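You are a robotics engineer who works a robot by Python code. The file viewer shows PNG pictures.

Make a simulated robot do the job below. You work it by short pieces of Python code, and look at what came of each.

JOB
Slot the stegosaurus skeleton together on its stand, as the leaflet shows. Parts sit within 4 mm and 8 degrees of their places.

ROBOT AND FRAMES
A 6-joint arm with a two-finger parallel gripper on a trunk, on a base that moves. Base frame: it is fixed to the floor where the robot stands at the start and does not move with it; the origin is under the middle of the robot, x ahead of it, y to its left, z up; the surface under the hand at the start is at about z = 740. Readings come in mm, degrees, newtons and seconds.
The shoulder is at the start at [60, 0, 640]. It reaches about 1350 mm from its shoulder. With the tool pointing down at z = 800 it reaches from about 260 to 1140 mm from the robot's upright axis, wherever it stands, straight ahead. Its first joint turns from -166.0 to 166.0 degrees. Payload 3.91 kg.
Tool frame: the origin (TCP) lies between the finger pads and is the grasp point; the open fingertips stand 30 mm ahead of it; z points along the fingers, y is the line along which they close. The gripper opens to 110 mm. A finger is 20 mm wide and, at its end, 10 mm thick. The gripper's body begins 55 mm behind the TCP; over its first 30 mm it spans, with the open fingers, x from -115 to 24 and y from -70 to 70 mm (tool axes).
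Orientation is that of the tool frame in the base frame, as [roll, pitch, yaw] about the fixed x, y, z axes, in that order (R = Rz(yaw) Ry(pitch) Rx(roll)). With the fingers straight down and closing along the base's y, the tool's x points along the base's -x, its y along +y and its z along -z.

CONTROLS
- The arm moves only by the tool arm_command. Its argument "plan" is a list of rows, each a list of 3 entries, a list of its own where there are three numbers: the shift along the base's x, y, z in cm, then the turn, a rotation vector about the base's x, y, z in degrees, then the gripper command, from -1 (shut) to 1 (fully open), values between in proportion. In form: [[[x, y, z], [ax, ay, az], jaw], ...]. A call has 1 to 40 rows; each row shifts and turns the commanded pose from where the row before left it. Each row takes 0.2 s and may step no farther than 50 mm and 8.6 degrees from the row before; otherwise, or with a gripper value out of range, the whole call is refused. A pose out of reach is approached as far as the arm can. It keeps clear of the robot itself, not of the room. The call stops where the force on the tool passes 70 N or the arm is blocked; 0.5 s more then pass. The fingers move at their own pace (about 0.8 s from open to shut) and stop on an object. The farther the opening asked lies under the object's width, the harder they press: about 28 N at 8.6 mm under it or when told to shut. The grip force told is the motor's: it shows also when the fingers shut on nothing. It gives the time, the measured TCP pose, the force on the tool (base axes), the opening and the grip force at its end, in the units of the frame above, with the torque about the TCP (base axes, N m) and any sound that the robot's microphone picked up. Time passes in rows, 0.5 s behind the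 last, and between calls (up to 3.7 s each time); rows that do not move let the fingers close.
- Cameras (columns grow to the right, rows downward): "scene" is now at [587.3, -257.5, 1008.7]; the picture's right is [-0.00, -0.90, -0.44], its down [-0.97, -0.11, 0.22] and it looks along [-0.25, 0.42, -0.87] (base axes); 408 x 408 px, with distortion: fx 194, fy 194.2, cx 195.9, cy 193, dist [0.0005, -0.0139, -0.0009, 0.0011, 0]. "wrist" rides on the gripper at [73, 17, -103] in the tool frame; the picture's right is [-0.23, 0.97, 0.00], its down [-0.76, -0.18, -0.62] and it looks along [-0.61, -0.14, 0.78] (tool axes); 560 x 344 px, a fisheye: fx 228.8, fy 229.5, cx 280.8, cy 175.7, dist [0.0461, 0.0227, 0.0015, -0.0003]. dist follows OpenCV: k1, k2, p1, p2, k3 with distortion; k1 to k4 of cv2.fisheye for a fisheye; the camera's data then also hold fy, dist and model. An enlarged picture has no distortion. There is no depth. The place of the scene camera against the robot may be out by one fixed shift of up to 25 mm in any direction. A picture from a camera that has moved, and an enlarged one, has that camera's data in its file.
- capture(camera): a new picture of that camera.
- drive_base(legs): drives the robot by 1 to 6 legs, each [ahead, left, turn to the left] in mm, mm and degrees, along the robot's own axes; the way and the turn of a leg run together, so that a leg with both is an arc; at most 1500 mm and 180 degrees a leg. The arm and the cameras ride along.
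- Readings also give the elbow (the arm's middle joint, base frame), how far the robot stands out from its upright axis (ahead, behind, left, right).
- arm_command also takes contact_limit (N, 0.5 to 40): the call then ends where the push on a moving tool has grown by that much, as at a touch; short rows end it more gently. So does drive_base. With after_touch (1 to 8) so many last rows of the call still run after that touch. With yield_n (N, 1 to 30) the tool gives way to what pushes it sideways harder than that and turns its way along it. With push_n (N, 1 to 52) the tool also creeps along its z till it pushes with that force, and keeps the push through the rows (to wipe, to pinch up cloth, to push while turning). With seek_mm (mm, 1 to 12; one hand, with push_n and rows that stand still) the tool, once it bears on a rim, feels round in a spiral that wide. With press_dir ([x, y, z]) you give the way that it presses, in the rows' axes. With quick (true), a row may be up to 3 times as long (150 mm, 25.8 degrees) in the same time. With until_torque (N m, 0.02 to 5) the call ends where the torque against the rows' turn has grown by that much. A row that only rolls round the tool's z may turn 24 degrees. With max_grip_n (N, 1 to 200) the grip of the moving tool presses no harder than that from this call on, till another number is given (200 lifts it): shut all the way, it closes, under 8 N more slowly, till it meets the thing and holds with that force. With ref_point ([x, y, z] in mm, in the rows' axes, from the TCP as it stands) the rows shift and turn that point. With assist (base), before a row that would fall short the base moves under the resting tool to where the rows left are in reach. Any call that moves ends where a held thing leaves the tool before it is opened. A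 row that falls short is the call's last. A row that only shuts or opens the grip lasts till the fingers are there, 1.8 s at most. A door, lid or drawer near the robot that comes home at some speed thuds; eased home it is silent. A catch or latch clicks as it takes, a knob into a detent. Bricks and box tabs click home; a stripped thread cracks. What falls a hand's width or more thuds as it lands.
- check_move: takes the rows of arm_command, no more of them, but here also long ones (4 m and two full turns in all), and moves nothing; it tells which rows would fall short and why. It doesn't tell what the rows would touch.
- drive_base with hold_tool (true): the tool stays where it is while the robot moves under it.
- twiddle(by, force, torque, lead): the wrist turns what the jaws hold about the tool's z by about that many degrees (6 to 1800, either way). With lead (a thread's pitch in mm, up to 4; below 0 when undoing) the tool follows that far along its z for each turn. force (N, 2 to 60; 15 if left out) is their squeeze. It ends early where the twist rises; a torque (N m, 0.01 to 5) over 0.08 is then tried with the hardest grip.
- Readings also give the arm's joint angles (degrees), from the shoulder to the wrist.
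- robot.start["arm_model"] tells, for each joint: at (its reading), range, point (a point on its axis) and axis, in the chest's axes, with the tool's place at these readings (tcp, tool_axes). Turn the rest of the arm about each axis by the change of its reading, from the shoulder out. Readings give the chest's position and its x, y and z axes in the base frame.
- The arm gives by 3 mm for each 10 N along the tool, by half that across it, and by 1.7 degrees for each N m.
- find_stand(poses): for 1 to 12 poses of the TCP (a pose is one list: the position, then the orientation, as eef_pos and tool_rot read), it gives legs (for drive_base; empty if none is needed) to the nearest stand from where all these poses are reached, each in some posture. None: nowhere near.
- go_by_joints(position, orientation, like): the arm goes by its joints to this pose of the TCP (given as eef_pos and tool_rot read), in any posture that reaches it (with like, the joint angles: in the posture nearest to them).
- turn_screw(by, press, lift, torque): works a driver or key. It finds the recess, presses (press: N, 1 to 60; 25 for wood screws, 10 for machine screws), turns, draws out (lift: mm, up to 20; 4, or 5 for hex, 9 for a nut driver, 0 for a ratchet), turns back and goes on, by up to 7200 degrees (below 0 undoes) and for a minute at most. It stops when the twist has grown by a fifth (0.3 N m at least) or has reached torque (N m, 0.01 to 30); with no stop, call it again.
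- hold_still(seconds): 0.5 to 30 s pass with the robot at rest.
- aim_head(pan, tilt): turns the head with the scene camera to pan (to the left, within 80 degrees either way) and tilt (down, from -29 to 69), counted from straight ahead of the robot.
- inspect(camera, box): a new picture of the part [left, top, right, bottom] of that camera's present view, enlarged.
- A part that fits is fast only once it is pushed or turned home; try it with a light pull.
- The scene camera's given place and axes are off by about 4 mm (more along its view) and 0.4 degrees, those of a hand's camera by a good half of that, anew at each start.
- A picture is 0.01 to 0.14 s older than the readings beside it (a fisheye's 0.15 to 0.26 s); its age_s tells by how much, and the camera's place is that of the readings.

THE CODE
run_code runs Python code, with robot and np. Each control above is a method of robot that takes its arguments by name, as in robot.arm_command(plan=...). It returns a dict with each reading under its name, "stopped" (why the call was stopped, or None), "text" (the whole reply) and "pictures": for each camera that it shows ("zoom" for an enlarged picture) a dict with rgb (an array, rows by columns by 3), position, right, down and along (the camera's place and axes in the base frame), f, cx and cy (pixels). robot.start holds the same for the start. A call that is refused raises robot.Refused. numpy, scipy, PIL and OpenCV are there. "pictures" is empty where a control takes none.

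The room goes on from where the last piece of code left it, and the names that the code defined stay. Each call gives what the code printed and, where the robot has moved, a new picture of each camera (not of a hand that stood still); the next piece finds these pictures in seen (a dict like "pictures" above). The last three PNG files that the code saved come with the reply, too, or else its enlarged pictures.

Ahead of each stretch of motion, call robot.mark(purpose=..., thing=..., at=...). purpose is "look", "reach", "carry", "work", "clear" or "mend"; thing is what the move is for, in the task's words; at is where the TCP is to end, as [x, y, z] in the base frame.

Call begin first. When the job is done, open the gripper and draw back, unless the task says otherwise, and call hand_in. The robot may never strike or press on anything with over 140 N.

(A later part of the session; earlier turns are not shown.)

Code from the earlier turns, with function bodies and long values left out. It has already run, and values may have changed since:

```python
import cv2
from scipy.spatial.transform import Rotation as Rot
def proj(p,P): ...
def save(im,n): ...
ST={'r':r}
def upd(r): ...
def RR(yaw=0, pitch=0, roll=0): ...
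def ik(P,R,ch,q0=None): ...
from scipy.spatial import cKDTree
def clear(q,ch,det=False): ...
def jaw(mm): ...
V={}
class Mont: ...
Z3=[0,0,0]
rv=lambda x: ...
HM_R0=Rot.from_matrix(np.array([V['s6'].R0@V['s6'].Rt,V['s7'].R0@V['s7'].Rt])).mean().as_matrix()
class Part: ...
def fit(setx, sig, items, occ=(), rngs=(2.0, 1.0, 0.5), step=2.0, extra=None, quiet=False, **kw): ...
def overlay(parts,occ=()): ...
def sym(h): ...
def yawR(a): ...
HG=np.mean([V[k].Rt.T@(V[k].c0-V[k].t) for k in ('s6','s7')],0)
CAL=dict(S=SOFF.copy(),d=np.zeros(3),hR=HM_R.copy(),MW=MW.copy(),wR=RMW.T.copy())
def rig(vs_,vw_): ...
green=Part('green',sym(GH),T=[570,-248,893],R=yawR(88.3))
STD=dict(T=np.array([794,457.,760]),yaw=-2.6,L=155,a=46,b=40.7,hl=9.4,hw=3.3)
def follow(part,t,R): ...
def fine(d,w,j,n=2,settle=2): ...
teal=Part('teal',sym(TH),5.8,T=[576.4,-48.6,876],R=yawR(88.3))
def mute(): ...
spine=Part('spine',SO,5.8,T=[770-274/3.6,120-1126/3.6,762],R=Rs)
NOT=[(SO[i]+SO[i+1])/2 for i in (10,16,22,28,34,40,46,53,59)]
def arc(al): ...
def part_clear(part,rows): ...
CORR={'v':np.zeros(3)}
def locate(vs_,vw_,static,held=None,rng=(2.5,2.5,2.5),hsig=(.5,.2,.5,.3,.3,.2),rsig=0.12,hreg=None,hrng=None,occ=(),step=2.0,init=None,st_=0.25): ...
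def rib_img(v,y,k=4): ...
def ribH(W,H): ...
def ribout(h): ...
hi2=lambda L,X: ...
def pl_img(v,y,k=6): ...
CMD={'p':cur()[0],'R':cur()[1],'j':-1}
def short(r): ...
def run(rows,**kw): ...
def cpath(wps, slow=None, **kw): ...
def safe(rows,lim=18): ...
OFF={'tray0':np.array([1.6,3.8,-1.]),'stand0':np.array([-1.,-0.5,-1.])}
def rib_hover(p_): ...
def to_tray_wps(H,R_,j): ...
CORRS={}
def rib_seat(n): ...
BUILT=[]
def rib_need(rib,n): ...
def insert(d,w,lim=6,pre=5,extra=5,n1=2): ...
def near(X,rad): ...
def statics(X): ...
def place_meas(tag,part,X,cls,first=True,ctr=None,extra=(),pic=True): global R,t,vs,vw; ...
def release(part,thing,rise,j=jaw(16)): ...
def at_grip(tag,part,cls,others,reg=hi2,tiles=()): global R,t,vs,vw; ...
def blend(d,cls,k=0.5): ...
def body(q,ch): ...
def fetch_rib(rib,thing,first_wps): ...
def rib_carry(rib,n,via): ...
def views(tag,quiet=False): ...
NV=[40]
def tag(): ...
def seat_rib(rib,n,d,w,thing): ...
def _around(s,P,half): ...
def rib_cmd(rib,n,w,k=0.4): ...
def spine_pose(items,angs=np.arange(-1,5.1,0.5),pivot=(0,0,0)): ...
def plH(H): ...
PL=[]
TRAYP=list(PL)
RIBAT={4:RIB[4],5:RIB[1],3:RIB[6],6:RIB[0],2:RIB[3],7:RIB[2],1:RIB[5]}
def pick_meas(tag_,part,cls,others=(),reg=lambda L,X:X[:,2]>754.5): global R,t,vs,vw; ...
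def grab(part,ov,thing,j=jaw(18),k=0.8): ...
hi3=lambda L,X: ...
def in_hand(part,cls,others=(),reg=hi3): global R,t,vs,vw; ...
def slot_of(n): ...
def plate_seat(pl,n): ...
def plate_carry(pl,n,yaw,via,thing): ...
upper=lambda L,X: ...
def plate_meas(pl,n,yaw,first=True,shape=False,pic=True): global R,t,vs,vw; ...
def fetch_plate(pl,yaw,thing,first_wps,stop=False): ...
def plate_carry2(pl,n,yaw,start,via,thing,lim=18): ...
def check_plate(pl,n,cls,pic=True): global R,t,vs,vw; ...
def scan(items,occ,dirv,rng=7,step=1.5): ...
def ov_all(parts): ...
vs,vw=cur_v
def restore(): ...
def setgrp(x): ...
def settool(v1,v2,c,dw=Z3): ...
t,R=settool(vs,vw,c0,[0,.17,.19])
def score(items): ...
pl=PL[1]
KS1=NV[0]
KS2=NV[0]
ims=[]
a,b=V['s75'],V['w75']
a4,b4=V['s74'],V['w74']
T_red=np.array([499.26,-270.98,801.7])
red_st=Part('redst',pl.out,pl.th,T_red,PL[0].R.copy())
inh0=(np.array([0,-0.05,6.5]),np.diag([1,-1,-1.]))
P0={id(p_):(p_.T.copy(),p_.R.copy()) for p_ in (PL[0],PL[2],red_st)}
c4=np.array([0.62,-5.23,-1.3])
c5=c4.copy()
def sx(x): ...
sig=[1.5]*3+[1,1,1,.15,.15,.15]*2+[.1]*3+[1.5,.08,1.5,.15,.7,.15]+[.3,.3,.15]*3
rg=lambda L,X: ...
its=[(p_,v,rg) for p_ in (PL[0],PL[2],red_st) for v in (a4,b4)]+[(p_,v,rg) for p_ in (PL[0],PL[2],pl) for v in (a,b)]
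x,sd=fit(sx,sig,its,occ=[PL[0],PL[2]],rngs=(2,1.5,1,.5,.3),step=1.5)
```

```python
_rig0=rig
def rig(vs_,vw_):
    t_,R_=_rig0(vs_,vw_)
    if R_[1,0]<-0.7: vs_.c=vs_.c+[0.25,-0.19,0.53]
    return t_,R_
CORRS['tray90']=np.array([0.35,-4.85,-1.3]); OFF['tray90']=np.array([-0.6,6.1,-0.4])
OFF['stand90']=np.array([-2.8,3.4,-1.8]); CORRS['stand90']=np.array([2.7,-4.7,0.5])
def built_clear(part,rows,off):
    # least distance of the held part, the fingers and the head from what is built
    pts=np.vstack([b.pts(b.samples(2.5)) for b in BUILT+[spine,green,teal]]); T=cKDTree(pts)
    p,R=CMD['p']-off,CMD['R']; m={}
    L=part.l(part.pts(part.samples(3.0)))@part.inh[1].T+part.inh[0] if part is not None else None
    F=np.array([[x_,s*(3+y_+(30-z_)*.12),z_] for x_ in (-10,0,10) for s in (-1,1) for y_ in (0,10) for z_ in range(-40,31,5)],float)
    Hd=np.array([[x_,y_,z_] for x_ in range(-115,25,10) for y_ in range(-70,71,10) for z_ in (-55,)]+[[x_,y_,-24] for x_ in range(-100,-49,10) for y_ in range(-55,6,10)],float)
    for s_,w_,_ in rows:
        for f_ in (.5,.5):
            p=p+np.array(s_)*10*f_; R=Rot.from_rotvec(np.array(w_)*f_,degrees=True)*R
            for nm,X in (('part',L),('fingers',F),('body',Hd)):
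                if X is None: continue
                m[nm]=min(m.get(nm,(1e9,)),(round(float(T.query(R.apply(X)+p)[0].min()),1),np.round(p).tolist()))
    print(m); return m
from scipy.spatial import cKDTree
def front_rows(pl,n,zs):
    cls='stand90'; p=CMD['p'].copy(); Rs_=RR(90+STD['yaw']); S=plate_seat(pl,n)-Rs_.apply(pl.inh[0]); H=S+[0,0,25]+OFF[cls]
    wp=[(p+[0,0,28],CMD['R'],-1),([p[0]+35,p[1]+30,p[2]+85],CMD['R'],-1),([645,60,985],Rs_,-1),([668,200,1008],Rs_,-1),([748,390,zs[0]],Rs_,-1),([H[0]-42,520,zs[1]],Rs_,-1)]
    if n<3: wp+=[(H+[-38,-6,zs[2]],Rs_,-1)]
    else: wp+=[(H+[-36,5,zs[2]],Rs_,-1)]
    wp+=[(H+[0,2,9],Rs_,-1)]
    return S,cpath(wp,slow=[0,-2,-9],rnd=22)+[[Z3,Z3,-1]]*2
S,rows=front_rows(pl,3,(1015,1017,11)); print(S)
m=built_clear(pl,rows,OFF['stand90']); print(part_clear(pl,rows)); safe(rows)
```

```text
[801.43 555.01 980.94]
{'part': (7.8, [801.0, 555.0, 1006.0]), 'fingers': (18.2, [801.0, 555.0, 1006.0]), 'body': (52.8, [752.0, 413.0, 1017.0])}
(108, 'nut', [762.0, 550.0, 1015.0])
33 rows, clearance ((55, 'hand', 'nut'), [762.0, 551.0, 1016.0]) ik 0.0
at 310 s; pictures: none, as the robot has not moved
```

```python
robot.mark(purpose='carry',thing='red plate',at=S.tolist())
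r=run(rows)
d,w,o=plate_meas(pl,3,90)
```

```text
t=317.1 pos [796.7, 557.8, 1001.4] rot [-180.0, -0.2, -92.7] F [-0.1, 0.5, -0.2] M [0.02, -0.01, 0.0] w 4.9 g 28.0  []
held coarse [-0.25 -0.25  0.25] 2.57 70
held moved in hand [-0.03 -0.06 -0.02 -0.28  0.62 -0.25] now [0.3  0.22 6.45]
coarse [ 1.5  2.  -0. ] 2.21 466 tool corr [ 4.31 -3.1   0.23] [ 0.1   0.13 -0.02]
slot off [  0.98  -0.03 -23.91] turn [-0.3  -0.07 -0.5 ] cmd-seen [-2.    3.57 -1.1 ] rib lean [ 0.04 -0.26 -0.08]
at 317 s; pictures: scene, wrist, a.png
```

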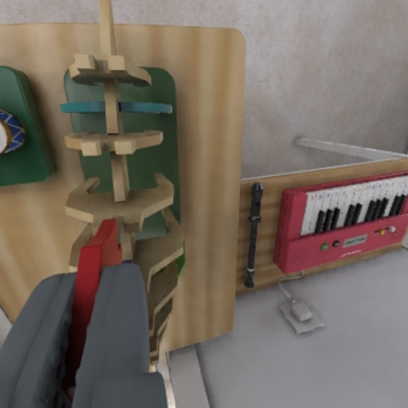

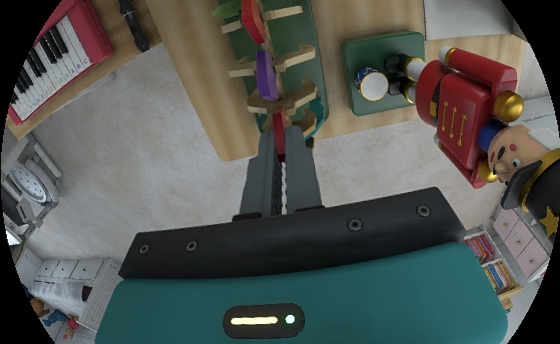

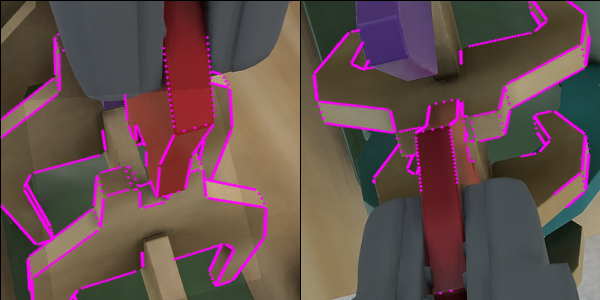

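```python
r=insert(d*[.9,.9,1],w,lim=4,pre=3,n1=1,extra=2)
r=upd(robot.hold_still(seconds=0.5))
d2,w2,o2=plate_meas(pl,3,90,first=False)
```

```text
t=319.5 pos [798.3, 556.5, 979.2] rot [-179.9, -0.2, -93.2] F [-0.9, 0.0, 3.6] M [0.01, -0.01, 0.02] w 4.9 g 27.5  []
sank 22.2 of 23.9
held coarse [0.   0.   0.25] 2.48 74
held moved in hand [ 0.04  0.05 -0.09 -0.12  0.17 -0.2 ] now [0.11 0.1  6.66]
coarse [-0.   1.5 -0. ] 2.28 319 tool corr [ 4.58 -1.57  0.4 ] [-0.08  0.28 -0.12]
slot off [-0.19 -0.05 -0.38] turn [-0.02 -0.43  0.07] cmd-seen [-2.82  3.23 -3.46] rib lean [ 0.2  -0.09 -0.02]
at 320 s; pictures: scene, wrist, a.png
```

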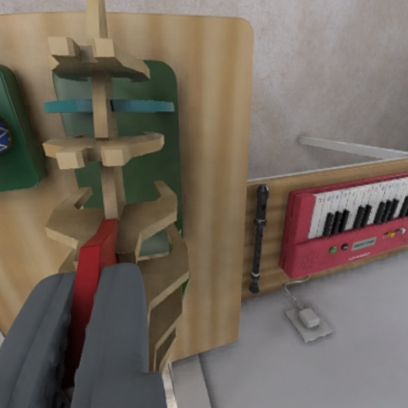

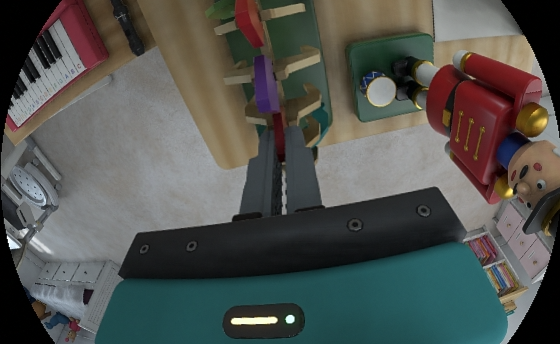

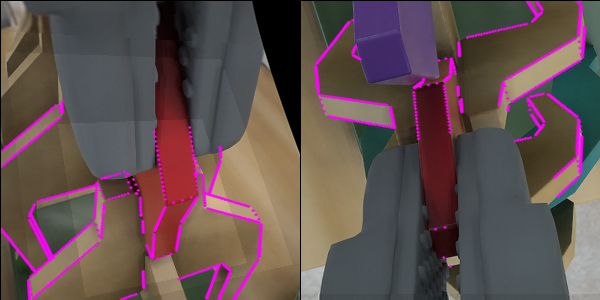

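```python
release(pl,'red plate',35)
check_plate(pl,3,'stand90')
print(CORR['v'])
```

```text
t=321.9 pos [799.1, 557.6, 1014.2] rot [179.8, -0.4, -93.1] F [-0.9, 0.9, -0.3] M [0.05, -0.03, 0.01] w 19.6 g 0.1  []
coarse [-0.5 -1.5 -0.5] 2.74 573 tool corr [ 4.13 -3.25 -0.17] [ 0.14 -0.02  0.  ]
slot off [-0.09  0.04 -0.02] turn [ 0.07 -0.13  0.01] rib [801.5  555.21 934.35] lean [-0.02 -0.13  0.02]
[ 4.13 -3.25 -0.17]
at 322 s; pictures: scene, wrist, a.png
```

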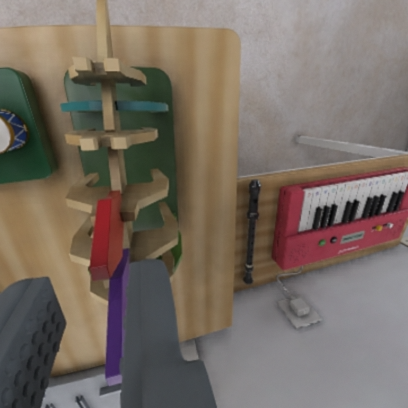

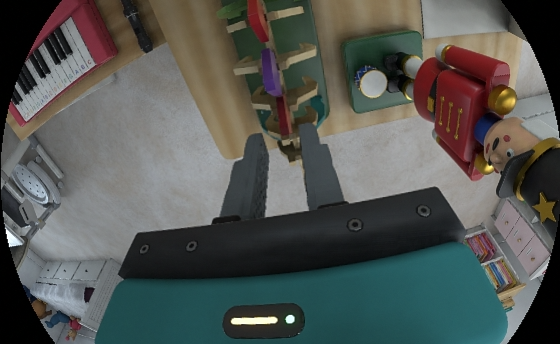

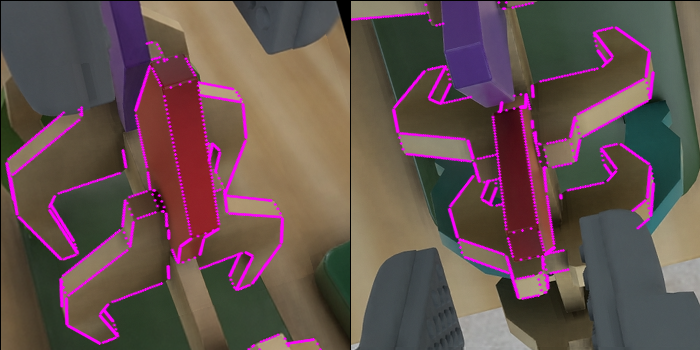

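```python
CORRS['stand90']=np.array([4.2,-3.0,0.1]); OFF['stand90']=np.array([-2.0,3.5,-1.3])
pl=PL[0]
r=fetch_plate(pl,90,'orange plate',[[758,548,1022],[742,400,1018]])
r=upd(robot.hold_still(seconds=0.5))
print(in_hand(pl,'tray90'), pl.inh[0], r['width'])
for b_ in ([350,30,420,100],[410,30,480,100],[350,95,420,165],[410,95,480,165],[330,0,420,60],[400,0,490,60]): vw.add(b_)
KS3=NV[0]; mute()
```

```text
35 rows, clearance ((61, 'hand', 'nut'), [760.0, 541.0, 1021.0]) ik 0.0
t=330.0 pos [495.9, -333.6, 798.6] rot [179.9, 0.2, -92.1] F [-0.2, -0.6, 0.4] M [0.0, 0.0, -0.02] w 4.8 g 28.5  []
held coarse [-1.75  0.   -1.25] 2.23 43
held moved in hand [-0.18 -0.06 -0.23 -0.04 -0.25  0.12] now [-0.11  1.69  9.01]
plate shift by rig [-3.33 -0.6  -2.48] cmd-seen if it stayed [-2.26  6.31 -1.42]
[-2.26  6.31 -1.42] [-0.11  1.69  9.01] 4.8
at 331 s; pictures: scene, wrist
```

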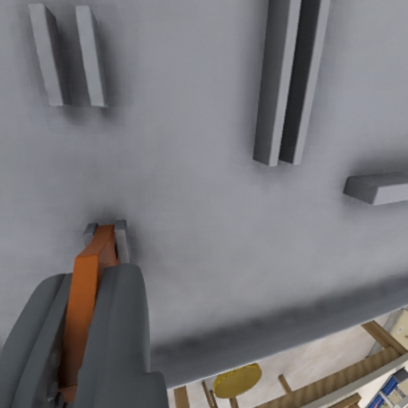

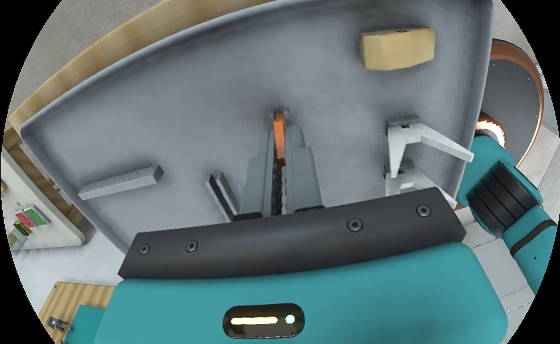

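```python
def in_hand90(part,cls):
    global vs,vw,t,R
    vs,vw,t,R=views(tag(),quiet=True); CORR['v']=CORRS[cls]; follow(part,t,R); c=part.w([0,0,-25]); vs.around(c,70); vw.around(c,50)
    t,R=locate(vs,vw,[],part,hrng=(.25,3,2.5),hsig=(.7,.08,.7,.2,1,.2),hreg=hi3)
pl.inh=(np.array([0,0,8.]),np.diag([1,-1,-1.]))
in_hand90(pl,'tray90'); print(t, pl.T)
zs=[vw.add(b_) for b_ in ([350,10,400,80],[395,10,445,80],[350,5,445,90],[375,105,435,185],[420,105,485,185],[370,100,485,215])]
KS3=NV[0]
Mont([vw.crop([405,-375,765],90,450,upv=[0,0,1]),vw.crop([402,-314,775],90,450,upv=[0,0,1]),vs.crop(pl.w([0,0,-30]),60,450),vw.crop(pl.w([0,0,-30]),60,450)],2).save(overlay([pl],[]))
```

```text
held coarse [-0.25  2.5   2.  ] 2.71 43
held moved in hand [ 0.21 -0.07 -0.19  0.25 -0.76 -0.13] now [-2.29  0.27  5.81]
[ 495.24 -337.93  799.69] [ 495.07 -335.61  793.88]
at 331 s; pictures: a.png
```

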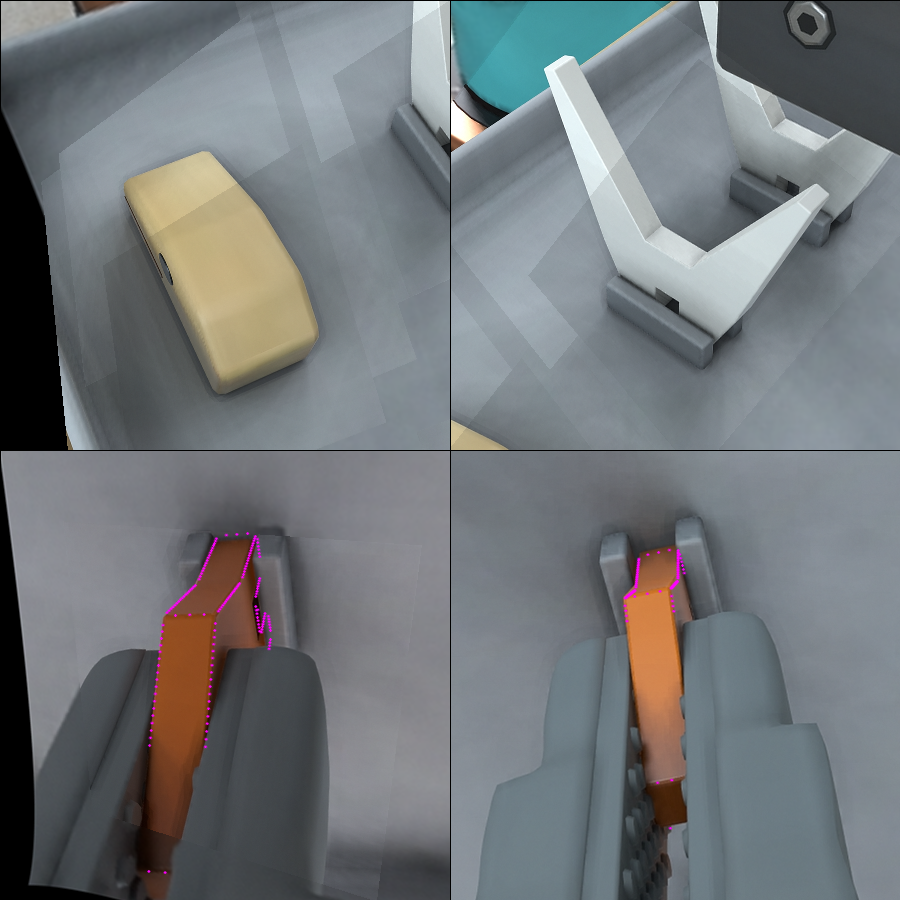

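```python
pl.inh=(np.array([-2.0,0.05,6.1]),pl.inh[1])
S,rows=front_rows(pl,2,(1012,1010,12)); print(S)
m=built_clear(pl,rows,OFF['stand90']); print(part_clear(pl,rows)); safe(rows)
assert m['part'][0]>6 and m['fingers'][0]>12
robot.mark(purpose='carry',thing='orange plate',at=S.tolist())
r=run(rows)
d,w,o=plate_meas(pl,2,90)
```

```text
[802.98 591.19 961.19]
{'part': (7.9, [803.0, 591.0, 986.0]), 'fingers': (13.0, [803.0, 591.0, 986.0]), 'body': (47.8, [756.0, 459.0, 1012.0])}
(106, 'nut', [763.0, 576.0, 997.0])
35 rows, clearance ((45, 'hand', 'nut'), [764.0, 578.0, 999.0]) ik 0.0
t=338.3 pos [799.1, 591.1, 984.1] rot [-179.8, -0.1, -92.6] F [0.7, 0.1, -0.3] M [0.01, 0.0, -0.01] w 4.8 g 28.4  []
held coarse [-0.5   0.    0.25] 2.57 70
held moved in hand [-0.09 -0.09 -0.2  -0.27  0.57 -0.19] now [-2.07  0.46  5.65]
coarse [-0.   1.5  1. ] 1.93 346 tool corr [ 4.27 -1.57  1.33] [ 0.08  0.05 -0.39]
slot off [ -0.17   0.58 -25.43] turn [ 0.09  0.45 -0.08] cmd-seen [-2.24  3.93 -1.02] rib lean [ 0.04 -0.17 -0.01]
at 338 s; pictures: scene, wrist, a.png
```

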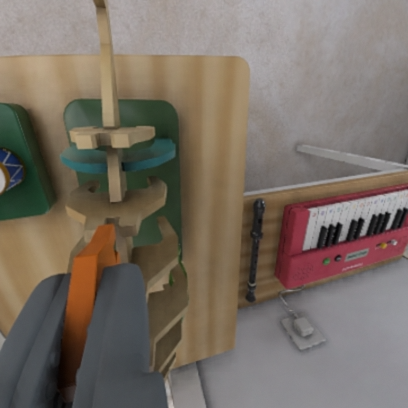

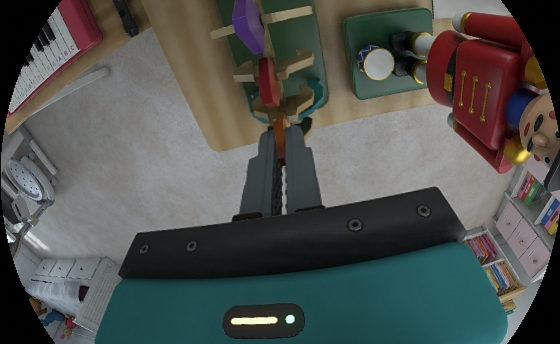

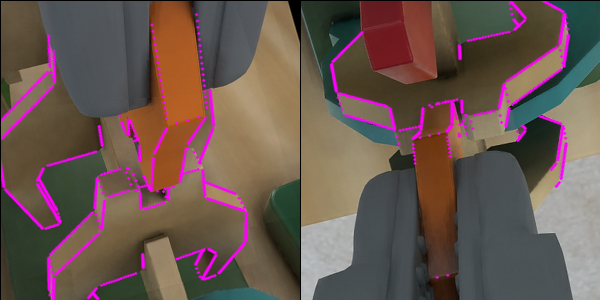

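```python
d,w,o=plate_meas(pl,2,90,first=False,pic=False)
assert abs(o[0])<1.2 and abs(o[1])<1.5
r=insert(d*[.9,.9,1],w,lim=4,pre=3,n1=1,extra=1.5)
r=upd(robot.hold_still(seconds=0.5))
d2,w2,o2=plate_meas(pl,2,90,first=False)
```

```text
held coarse [-0.5   0.25 -0.25] 2.51 70
held moved in hand [ 0.1  -0.17 -0.   -0.04 -0.21 -0.35] now [-2.07  0.61  5.67]
coarse [-0. -0. -0.] 1.91 389 tool corr [ 4.7  -1.38  1.38] [-0.03  0.27 -0.24]
slot off [ -0.19   0.62 -25.36] turn [ 0.32  0.57 -0.19] cmd-seen [-2.3   3.79 -1.1 ] rib lean [ 0.07 -0.07 -0.04]
t=340.9 pos [799.4, 592.0, 958.8] rot [180.0, 0.2, -93.1] F [0.5, -0.3, 0.5] M [0.0, 0.0, -0.01] w 4.8 g 28.1 STOP: stopped in row 9: the force on the tool changed by as much a []
sank 25.3 of 25.4
held coarse [-0.5   0.25  0.  ] 1.68 68
held moved in hand [ 0.07 -0.2   0.07 -0.12 -0.41 -0.16] now [-2.11  0.69  5.61]
coarse [-1.5 -2.  -0.5] 1.65 243 tool corr [ 3.51 -3.22  0.8 ] [-0.1   0.3   0.04]
slot off [ 0.4  -0.1  -0.49] turn [-0.34  0.28  0.28] cmd-seen [-1.98  4.23 -2.77] rib lean [ 0.19 -0.08 -0.27]
at 341 s; pictures: scene, wrist, a.png
```

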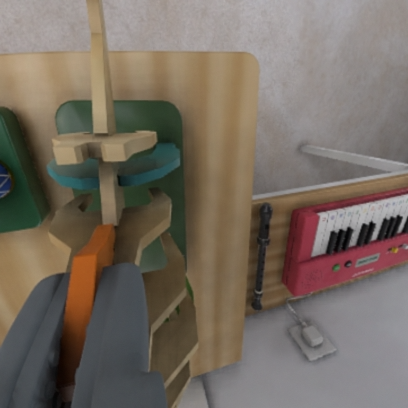

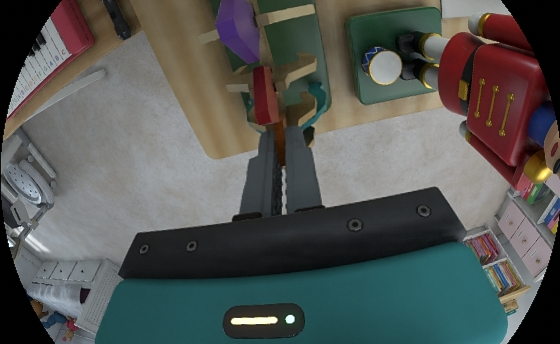

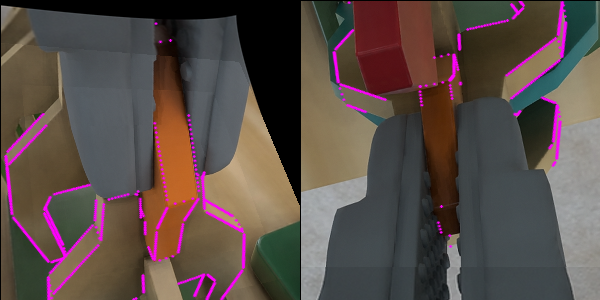

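```python
release(pl,'orange plate',36)
check_plate(pl,2,'stand90')
print(CORR['v'],RIBAT[1].T, spine.l(RIBAT[1].T), [ (n,np.round(spine.l(RIBAT[n].T)[2]-NOT[n-1][1],2)) for n in range(1,8)])
vs.around(spine.w([248,0,-30])-CORR['v'],34); KN1=NV[0]
```

```text
t=343.3 pos [801.3, 590.4, 996.5] rot [179.9, 0.0, -93.1] F [0.8, 0.5, 0.6] M [-0.03, 0.03, -0.01] w 20.2 g 0.0  []
coarse [-0.   0.5 -0.5] 2.17 502 tool corr [ 3.37 -3.14  0.34] [ 0.13 -0.19 -0.05]
slot off [ 0.22 -0.12 -0.25] turn [-0.22 -0.05 -0.25] rib [803.11 593.34 923.23] lean [-0.   -0.21 -0.22]
[ 3.37 -3.14  0.34] [805.14 631.37 907.19] [171.44  -0.18  21.12] [(1, np.float64(34.12)), (2, np.float64(34.13)), (3, np.float64(34.3)), (4, np.float64(34.21)), (5, np.float64(34.43)), (6, np.float64(34.04)), (7, np.float64(33.86))]
at 343 s; pictures: scene, wrist, a.png
```

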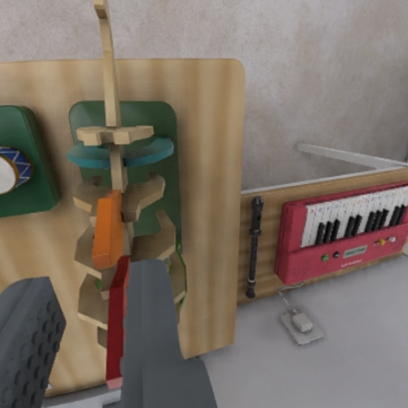

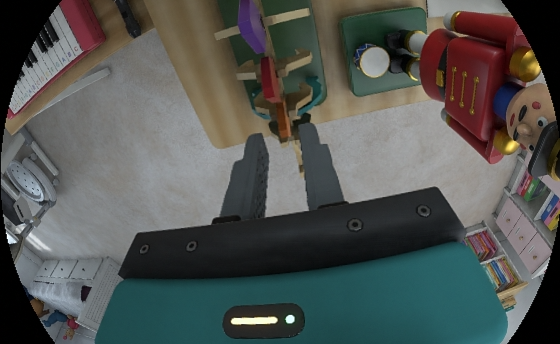

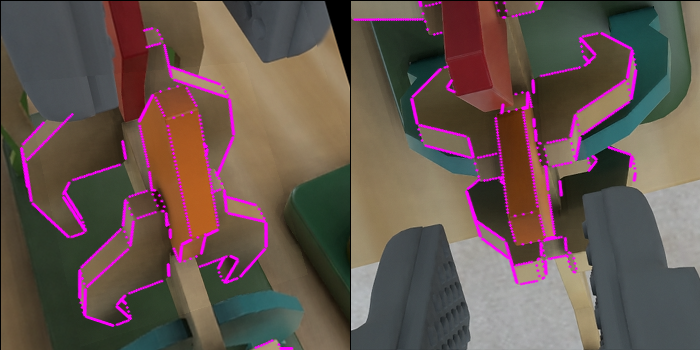

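```python
pl=PL[2]; OFF['tray90']=np.array([-0.8,5.2,0.3])
r=fetch_plate(pl,90,'yellow plate',[[757,586,1004],[742,400,1016]])
r=upd(robot.hold_still(seconds=0.5))
in_hand90(pl,'tray90'); print(pl.inh[0], r['width'],t,pl.T)
for b_ in ([350,0,410,60],[400,0,460,60],[350,40,410,100],[400,40,460,100]): vw.add(b_)
KS4=NV[0]
Mont([vs.crop(pl.w([0,0,-25]),60,350),vw.crop(pl.w([0,0,-25]),60,350)],2).save(overlay([pl],[]))
```

```text
33 rows, clearance ((43, 'hand', 'nut'), [761.0, 580.0, 1003.0]) ik 0.0
t=351.3 pos [500.9, -200.6, 796.4] rot [180.0, -0.1, -92.1] F [0.5, 0.2, 2.4] M [-0.02, 0.04, 0.03] w 5.0 g 28.1  []
held coarse [ 0.    2.25 -0.5 ] 2.83 39
held moved in hand [ 0.18  0.04 -0.15 -0.05 -0.85 -0.13] now [-2.07  0.12 11.35]
[-2.07  0.12 11.35] 5.0 [ 500.23 -205.21  797.94] [ 500.21 -203.15  786.59]
at 352 s; pictures: scene, wrist, a.png
```

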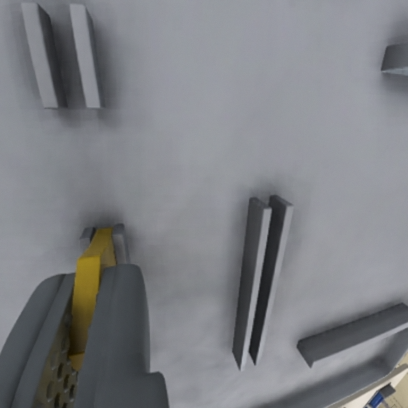

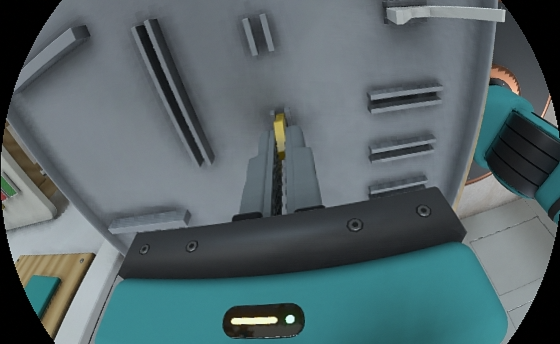

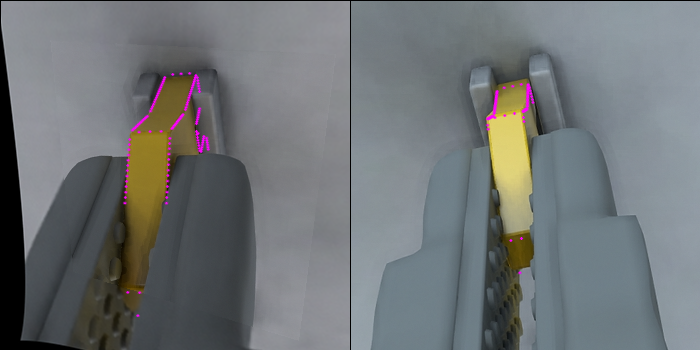

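```python
def front_rows1(pl,n,xo=-36):
    cls='stand90'; p=CMD['p'].copy(); Rs_=RR(90+STD['yaw']); S=plate_seat(pl,n)-Rs_.apply(pl.inh[0]); H=S+[0,0,25]+OFF[cls]
    wp=[(p+[0,0,28],CMD['R'],-1),([p[0]+35,p[1]+30,p[2]+85],CMD['R'],-1),([645,60,985],Rs_,-1),([668,200,1008],Rs_,-1),([748,390,1010],Rs_,-1),([H[0]-42,530,1005],Rs_,-1),([H[0]+xo-2,595,988],Rs_,-1),(H+[xo+6,3,10],Rs_,-1),(H+[0,2,9],Rs_,-1)]
    return S,cpath(wp,slow=[0,-2,-9],rnd=22)+[[Z3,Z3,-1]]*2
S,rows=front_rows1(pl,1); print(S)
m=built_clear(pl,rows,OFF['stand90']); print(part_clear(pl,rows)); safe(rows,5)
ch=(np.array(ST['r']['chest position']),np.array(ST['r']['chest axes']).T)
for dz in (0,25,36):
    q,e=ik(S+[0,0,dz]+OFF['stand90'],RR(87.3),ch); print(np.round(q),e,clear(q,ch))
```

```text
[805.1  629.38 942.45]
{'part': (7.9, [805.0, 629.0, 967.0]), 'fingers': (11.7, [805.0, 629.0, 967.0]), 'body': (44.3, [757.0, 460.0, 1009.0])}
(107, 'nut', [764.0, 580.0, 991.0])
33 rows, clearance ((23, 'elbow', 'easel'), [803.0, 635.0, 975.0]) ik 0.0
[-40.  43.   0.  41.   0.  96. -47.] 1.809109527080159e-13 (24, 'fore', 'nuttop')
[-40.  44.   0.  36.   0. 100. -47.] 8.477584487963593e-13 (28, 'fore', 'nuttop')
[-40.  45.   0.  34.   0. 101. -47.] 3.4789304879909934e-13 (24, 'elbow', 'easel')
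at 352 s; pictures: none, as the robot has not moved
```

```python
robot.mark(purpose='carry',thing='yellow plate',at=S.tolist())
r=run(rows)
CORRS['stand90']=np.array([3.9,-2.5,0.7])
d,w,o=plate_meas(pl,1,90)
```

```text
t=359.1 pos [800.8, 632.3, 967.6] rot [180.0, 0.0, -92.7] F [-0.2, -0.4, 0.3] M [-0.01, 0.0, 0.03] w 5.0 g 27.9  []
held coarse [0.   0.   0.25] 2.33 64
held moved in hand [ 0.22  0.11  0.57 -0.15  0.73 -0.08] now [-1.86  0.23 11.66]
coarse [ 0.5  1.  -0. ] 2.63 300 tool corr [ 4.75 -1.48  0.42] [0.05 0.09 0.09]
slot off [ -0.03  -0.51 -27.54] turn [-0.14 -0.09 -0.24] cmd-seen [-2.42  2.7  -4.12] rib lean [ 0.12 -0.19 -0.19]
at 359 s; pictures: scene, wrist, a.png
```

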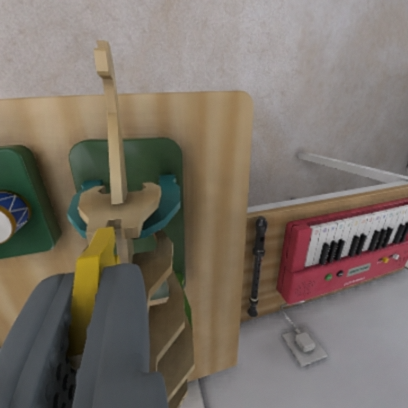

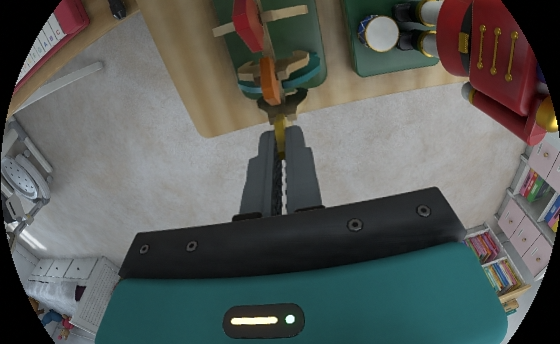

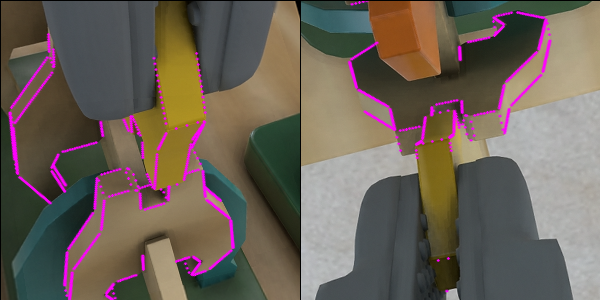

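```python
vs.around(spine.w([248,0,-30]),34); KN2=NV[0]
r=insert(d*[.9,.9,1],w,lim=3,pre=3,n1=1,extra=0.3)
r=upd(robot.hold_still(seconds=0.5))
d2,w2,o2=plate_meas(pl,1,90,first=False)
vs.around(spine.w([248,0,-30]),34); KN3=NV[0]
```

```text
t=361.9 pos [801.7, 630.1, 942.2] rot [180.0, 0.0, -92.7] F [0.5, 0.5, 0.9] M [-0.02, 0.0, -0.01] w 5.0 g 28.3 STOP: stopped in row 10: the force on the tool changed by as much  []
sank 25.4 of 27.5
held coarse [0. 0. 0.] 2.3 65
held moved in hand [ 0.03 -0.02  0.09  0.03  0.05 -0.  ] now [-1.82  0.19 11.78]
coarse [-0.5 -0.  -0. ] 2.47 182 tool corr [ 4.26 -1.56  0.66] [0.02 0.14 0.13]
slot off [ 0.24  0.13 -0.79] turn [-0.03 -0.16  0.19] cmd-seen [-1.53  2.96 -1.6 ] rib lean [-0.21  0.66  0.3 ]
at 362 s; pictures: scene, wrist, a.png
```

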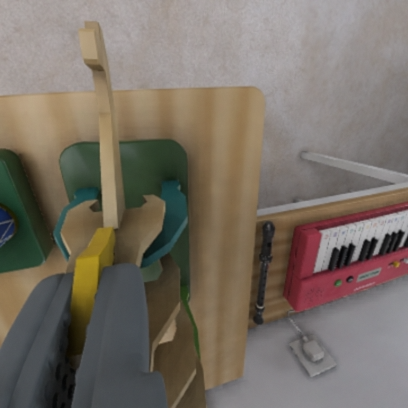

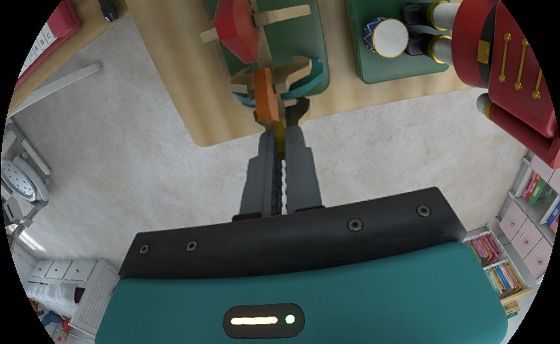

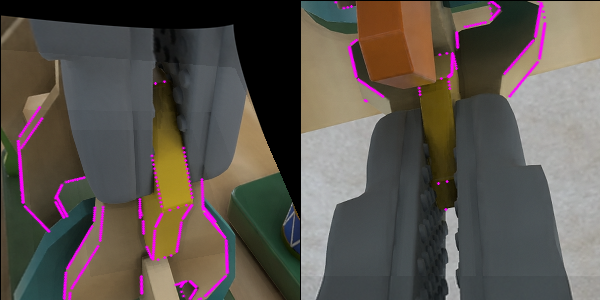

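```python
cr=[V['s%d'%k].crop(spine.w([245,0,-35]),60,400,upv=[0,0,1]) for k in (KN2,KN3)]
Mont(cr,2,'b.png').save(overlay([spine],[]))
release(pl,'yellow plate',32)
check_plate(pl,1,'stand90')
```

```text
t=364.2 pos [800.6, 631.4, 972.2] rot [-179.7, -0.2, -93.2] F [-1.3, 0.6, 0.2] M [0.01, -0.04, 0.01] w 20.0 g 0.0  []
coarse [-0.  -1.5 -1.5] 1.68 366 tool corr [ 4.33 -2.79 -1.13] [-0.14  0.09 -0.33]
slot off [ 0.22 -0.17 -0.53] turn [-0.12  0.03  0.1 ] rib [804.89 631.87 906.97] lean [ 0.09 -0.08 -0.35]
at 364 s; pictures: scene, wrist, b.png, a.png
```

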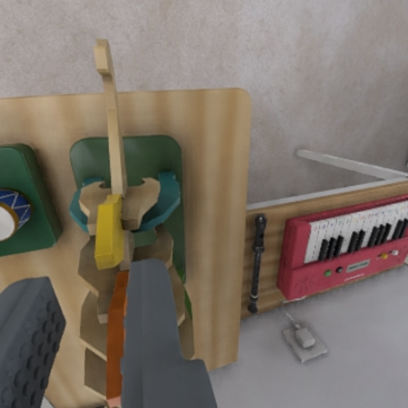

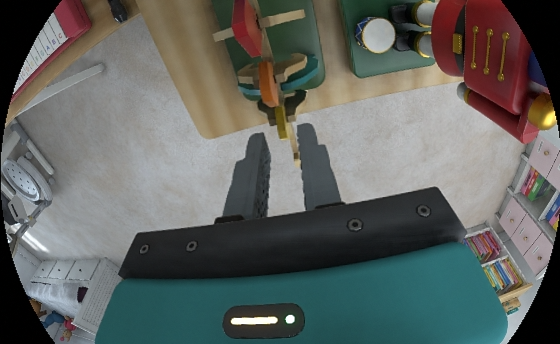

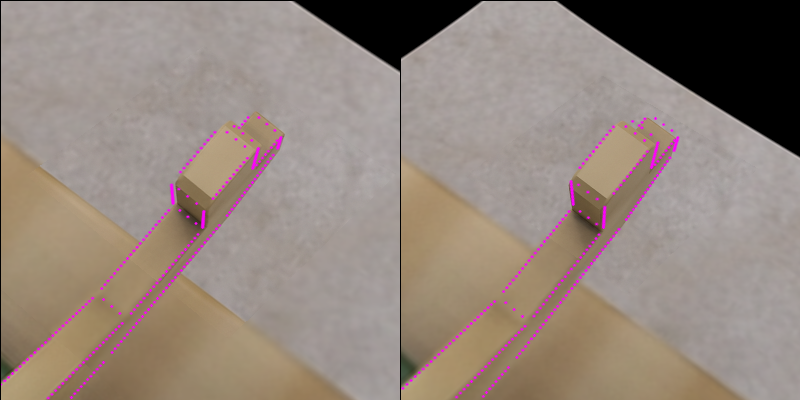

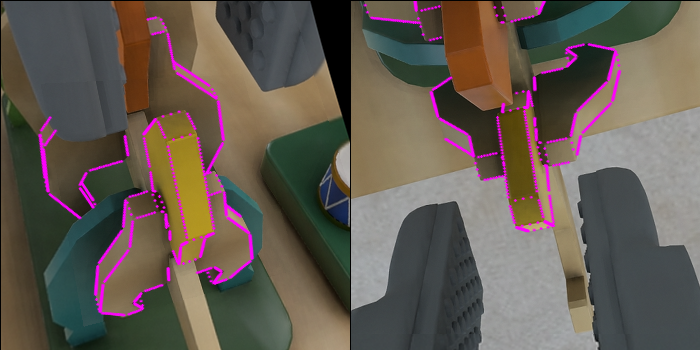

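```python
print(KS1,KS2,KS3,KS4)
for k in ('32','42','74','75',str(KS3),str(KS4)): print(k,V['w'+k].t,len(V['w'+k].tiles),len(V['s'+k].tiles))
cr=[]
for k in ('s32','s42','w42','w74','w75','w%d'%KS3):
    cr.append(V[k].crop([403,-290,772],130,420,upv=[0,0,1]))
Mont(cr,3)
```

```text
74 75 80 85
32 [ 408.38 -160.56  843.45] 3 4
42 [ 404.7  -206.69  836.51] 4 4
74 [ 498.29 -272.36  842.79] 7 3
75 [ 499.44 -271.    808.73] 6 2
80 [ 495.24 -337.93  799.69] 7 1
85 [ 500.23 -205.21  797.94] 5 1
at 364 s; pictures: a.png
```

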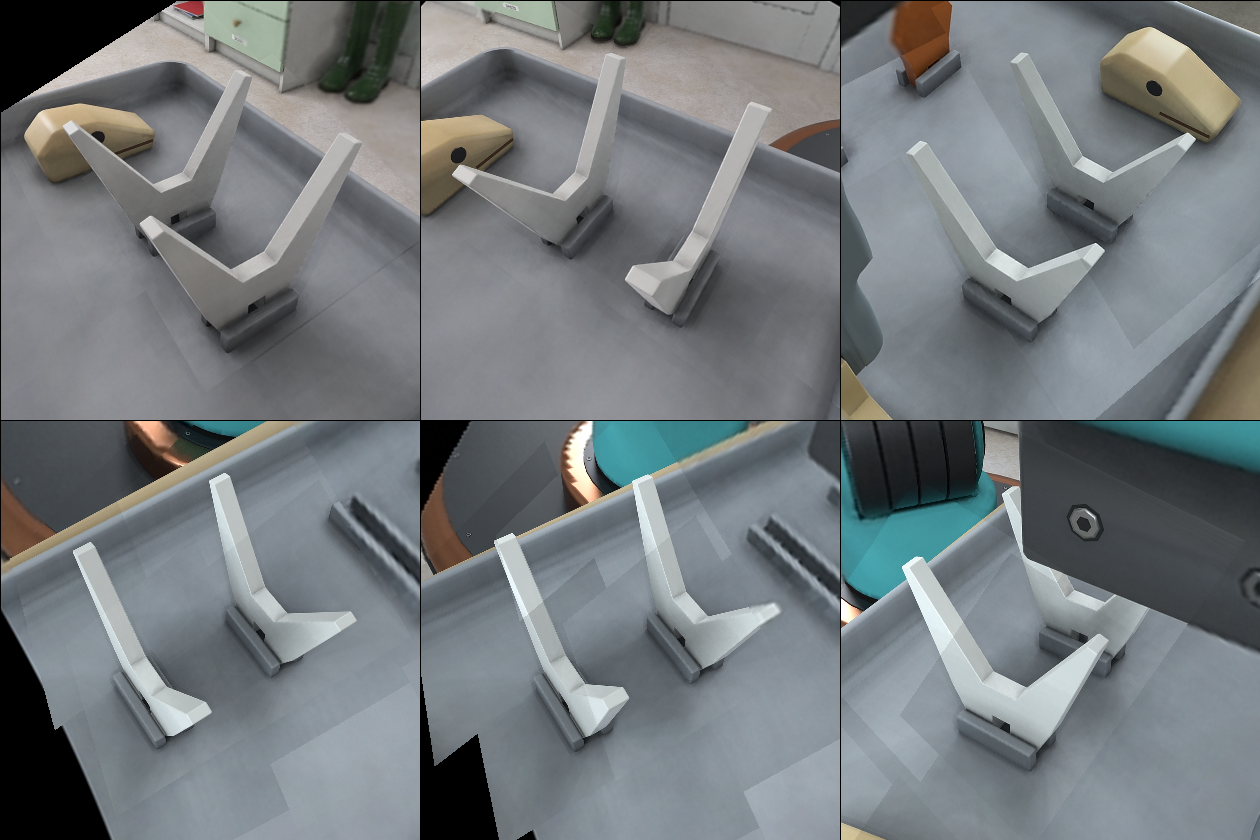

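```python
ux=np.array([np.cos(np.radians(1.75)),-np.sin(np.radians(1.75)),0]); uy=np.array([-ux[1],ux[0],0])
ims=[]
for c_ in ([403.7,-268,0],[402,-314,0]):
    row=[]
    for k in ('s32','w42','w32'):
        o_=np.array(c_)+uy*2.9-ux*40+[0,0,808]
        im=V[k].plane(o_,ux,[0,0,-1],80,70,5).copy()
        for g in range(0,400,50): cv2.line(im,(g,0),(g,349),(0,255,255),1); cv2.line(im,(0,g+40),(399,g+40),(0,255,255),1)
        row.append(im)
    ims.append(np.hstack(row))
save(np.vstack(ims),'a.png')
```

```text
at 364 s; pictures: a.png
```

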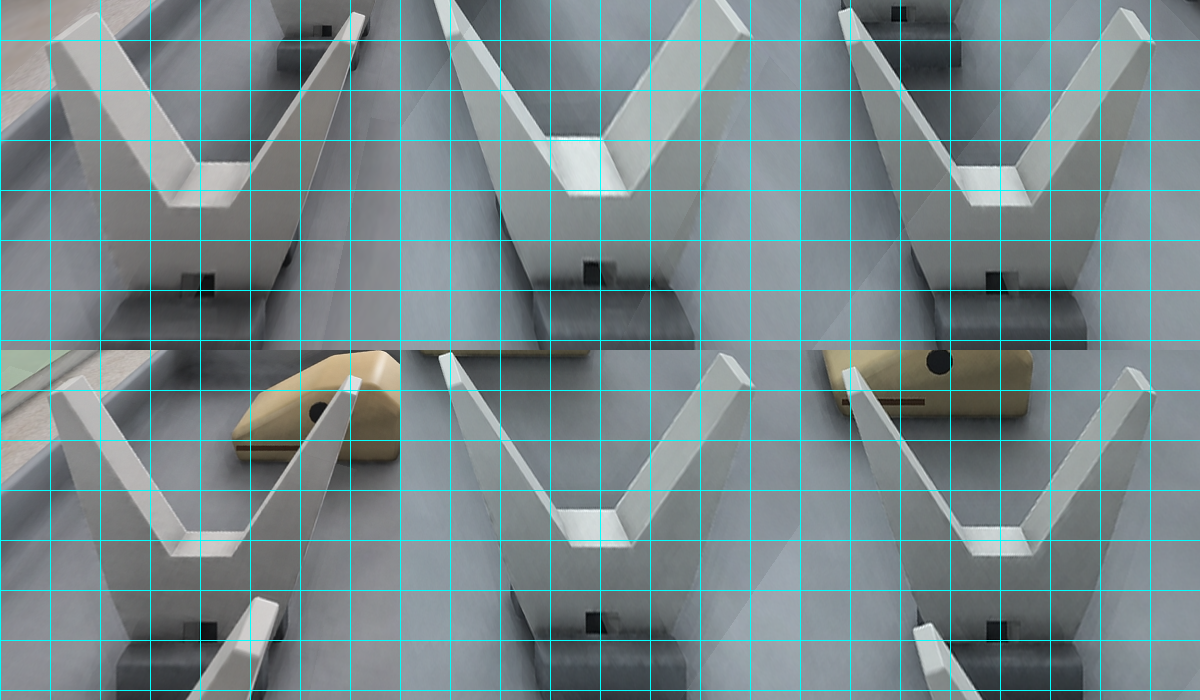

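```python
SH=np.array([[6.5,0],[28.3,32.5],[30.5,32.0],[17.0,-9],[12,-24.3],[4.6,-24.3],[3.3,-23],[3.3,-13.5]],float)
Ry=yawR(-1.75)
SPK=[Part('spikeA',sym(SH),5.8,[403.7,-268,767.3],Ry.copy()),Part('spikeB',sym(SH),5.8,[402,-314,767.3],Ry.copy())]
sets=[('32',True),('42',True),('74',False),('75',False),(str(KS3),False)]
ST0={}
for k,_ in sets:
    a,b=V['s'+k],V['w'+k]; ST0[k]=(a.c.copy(),a.R.copy(),b.c.copy(),b.R.copy(),a.t.copy())
T0=[p_.T.copy() for p_ in SPK]
def sx(x):
    h=SH.copy(); h[0,0]+=x[0]; h[1]+=x[1:3]; h[2]+=x[3:5]; h[3]+=x[5:7]; h[4,0]+=x[7]; h[7,1]+=x[8]; h[6:8,0]+=x[9]
    for i,p_ in enumerate(SPK):
        p_.out=sym(h); p_.T=T0[i]+[x[10+2*i],x[11+2*i],x[14]]; p_.R=Ry@rv([x[15+2*i],0,x[16+2*i]]); p_.th=5.8+x[19]
    for i,(k,_) in enumerate(sets):
        a,b=V['s'+k],V['w'+k]; ac,aR,bc,bR,t_=ST0[k]; y=x[20+6*i:26+6*i]; Q=rv(y[3:])
        a.c=t_+y[:3]+Q@(ac-t_); b.c=t_+y[:3]+Q@(bc-t_); a.R=aR@Q.T; b.R=bR@Q.T
    return h
sig=[1,1,1,1,1,2,3,2,1,.2]+[1.5]*4+[1]+[1,1]*2+[.1]+[1,1,.7,.15,.15,.15]*2+[.4,.4,.3,.1,.1,.1]*2+[1.5,1.5,1,.15,.15,.15]
rg=lambda L,X:X[:,2]>752.5
its=[(p_,V[c+k],rg) for p_ in SPK for k,both in sets for c in ('sw' if both else 'w')]
x,sd=fit(sx,sig,its,occ=SPK,rngs=(2.0,1.5,1.0,.6,.4),step=2.0)
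h=sx(x); print(h,[ (p_.T,p_.th) for p_ in SPK],x[15:19]); print(x[20:].reshape(-1,6))
cr=[V[k].crop(SPK[i].w([0,0,5]),85,380,upv=[0,0,1]) for k,i in (('s32',0),('w42',0),('w75',0),('s32',1),('w42',1),('w%d'%KS3,1))]
Mont(cr,3).save(overlay(SPK,[]))
b=V['w%d'%KS4]; im=b.plane(b.t+b.Rt@[10,-40,35],b.Rt[:,1],-b.Rt[:,2],80,80,6).copy()
for g in range(0,480,60): cv2.line(im,(g,0),(g,479),(0,255,255),1); cv2.line(im,(0,g+30),(479,g+30),(0,255,255),1)
save(im,'b.png')
```

```text
fit [('spikeA', 's', 183, 0.03), ('spikeA', 'w', 165, 0.04), ('spikeA', 's', 105, 0.06), ('spikeA', 'w', 149, 0.04), ('spikeA', 'w', 164, 0.03), ('spikeA', 'w', 155, 0.04), ('spikeA', 'w', 11, 0.03), ('spikeB', 's', 178, 0.05), ('spikeB', 'w', 165, 0.04), ('spikeB', 's', 184, 0.04), ('spikeB', 'w', 166, 0.04), ('spikeB', 'w', 109, 0.07), ('spikeB', 'w', 81, 0.08), ('spikeB', 'w', 178, 0.03)]
[[  6.03   0.  ]
 [ 27.97  32.94]
 [ 30.94  32.03]
 [ 18.04  -7.8 ]
 [ 10.86 -24.3 ]
 [  4.6  -24.3 ]
 [  3.28 -23.  ]
 [  3.28 -12.96]] [(array([ 404.05, -267.28,  767.34]), np.float64(5.703539923592344)), (array([ 402.55, -313.35,  767.34]), np.float64(5.703539923592344))] [ 0.04 -0.15 -0.1  -0.2 ]
[[ 0.35  0.59 -0.35 -0.21 -0.03 -0.07]
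 [ 0.62  0.95 -0.91 -0.04  0.02 -0.28]
 [-0.04 -0.21  0.34  0.11  0.16  0.06]
 [-0.24 -0.13 -0.1   0.07  0.1   0.17]
 [ 0.88 -0.19 -0.15 -0.05 -0.09 -0.05]]
at 364 s; pictures: a.png, b.png
```

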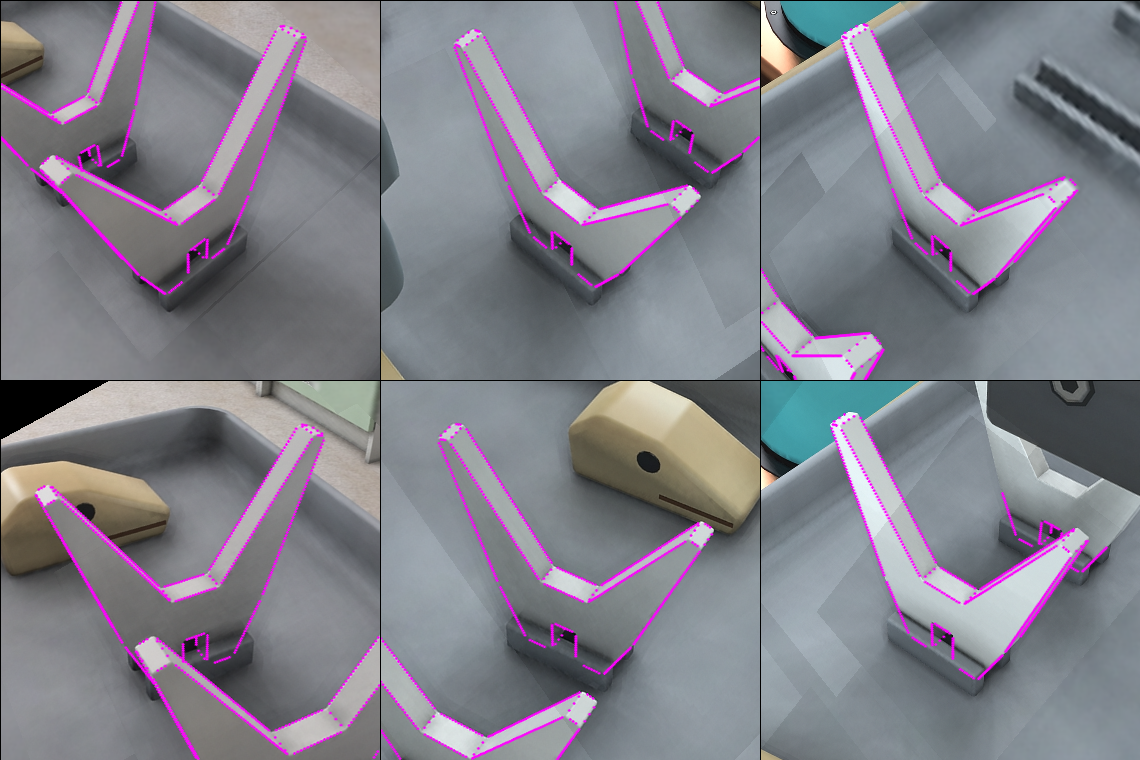

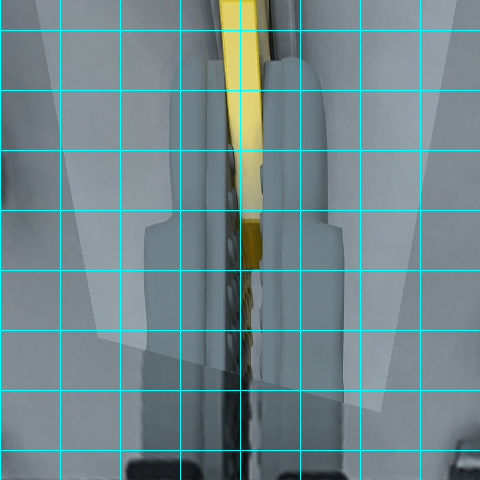

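```python
SH=h.copy(); TRAYP.extend(SPK)
GL=np.array([-18.,0,32.])
def fetch_spike(sp,first_wps,turn_from=None,off=None):
    off=OFF['tray0'] if off is None else off; G=sp.w(GL)+off; j=jaw(20); Rp=RR(-1.75); hh=42
    robot.mark(purpose='reach',thing='tail spike',at=(G-off).tolist())
    wp=list(first_wps)+[([575,-20,945],Rp,j),(G+[14,25,hh+45],Rp,j),(G+[0,0,hh],Rp,j)]
    rows=cpath(wp,rnd=45)+fine([0,0,-hh],Z3,j,n=6,settle=1)+[[Z3,Z3,-1]]+[[Z3,Z3,-1]]
    return rows
sp=SPK[0]; j=jaw(20)
rows=fetch_spike(sp,[([768,622,984],CMD['R'],j),([758,560,1002],CMD['R'],j),([742,400,1014],RR(72),j),([650,165,1005],RR(25),j)])
built_clear(None,rows[:14],OFF['stand90'])
r=run(safe(rows))
sp.inh=(np.diag([-1,1,-1.])@(-GL),np.diag([-1,1,-1.])); TRAYP.remove(sp); sp.held=True; print(sp.inh[0])
```

```text
{'fingers': (10.0, [781.0, 617.0, 983.0]), 'body': (44.9, [752.0, 477.0, 1009.0])}
38 rows, clearance ((30, 'fore', 'nuttop'), [791.0, 629.0, 977.0]) ik 0.0
t=372.9 pos [385.4, -266.2, 798.4] rot [-179.9, -0.1, 177.8] F [-1.7, -1.8, 1.7] M [-0.15, 0.05, -0.05] w 5.4 g 28.2  []
[-18.   0.  32.]
at 373 s; pictures: scene, wrist
```

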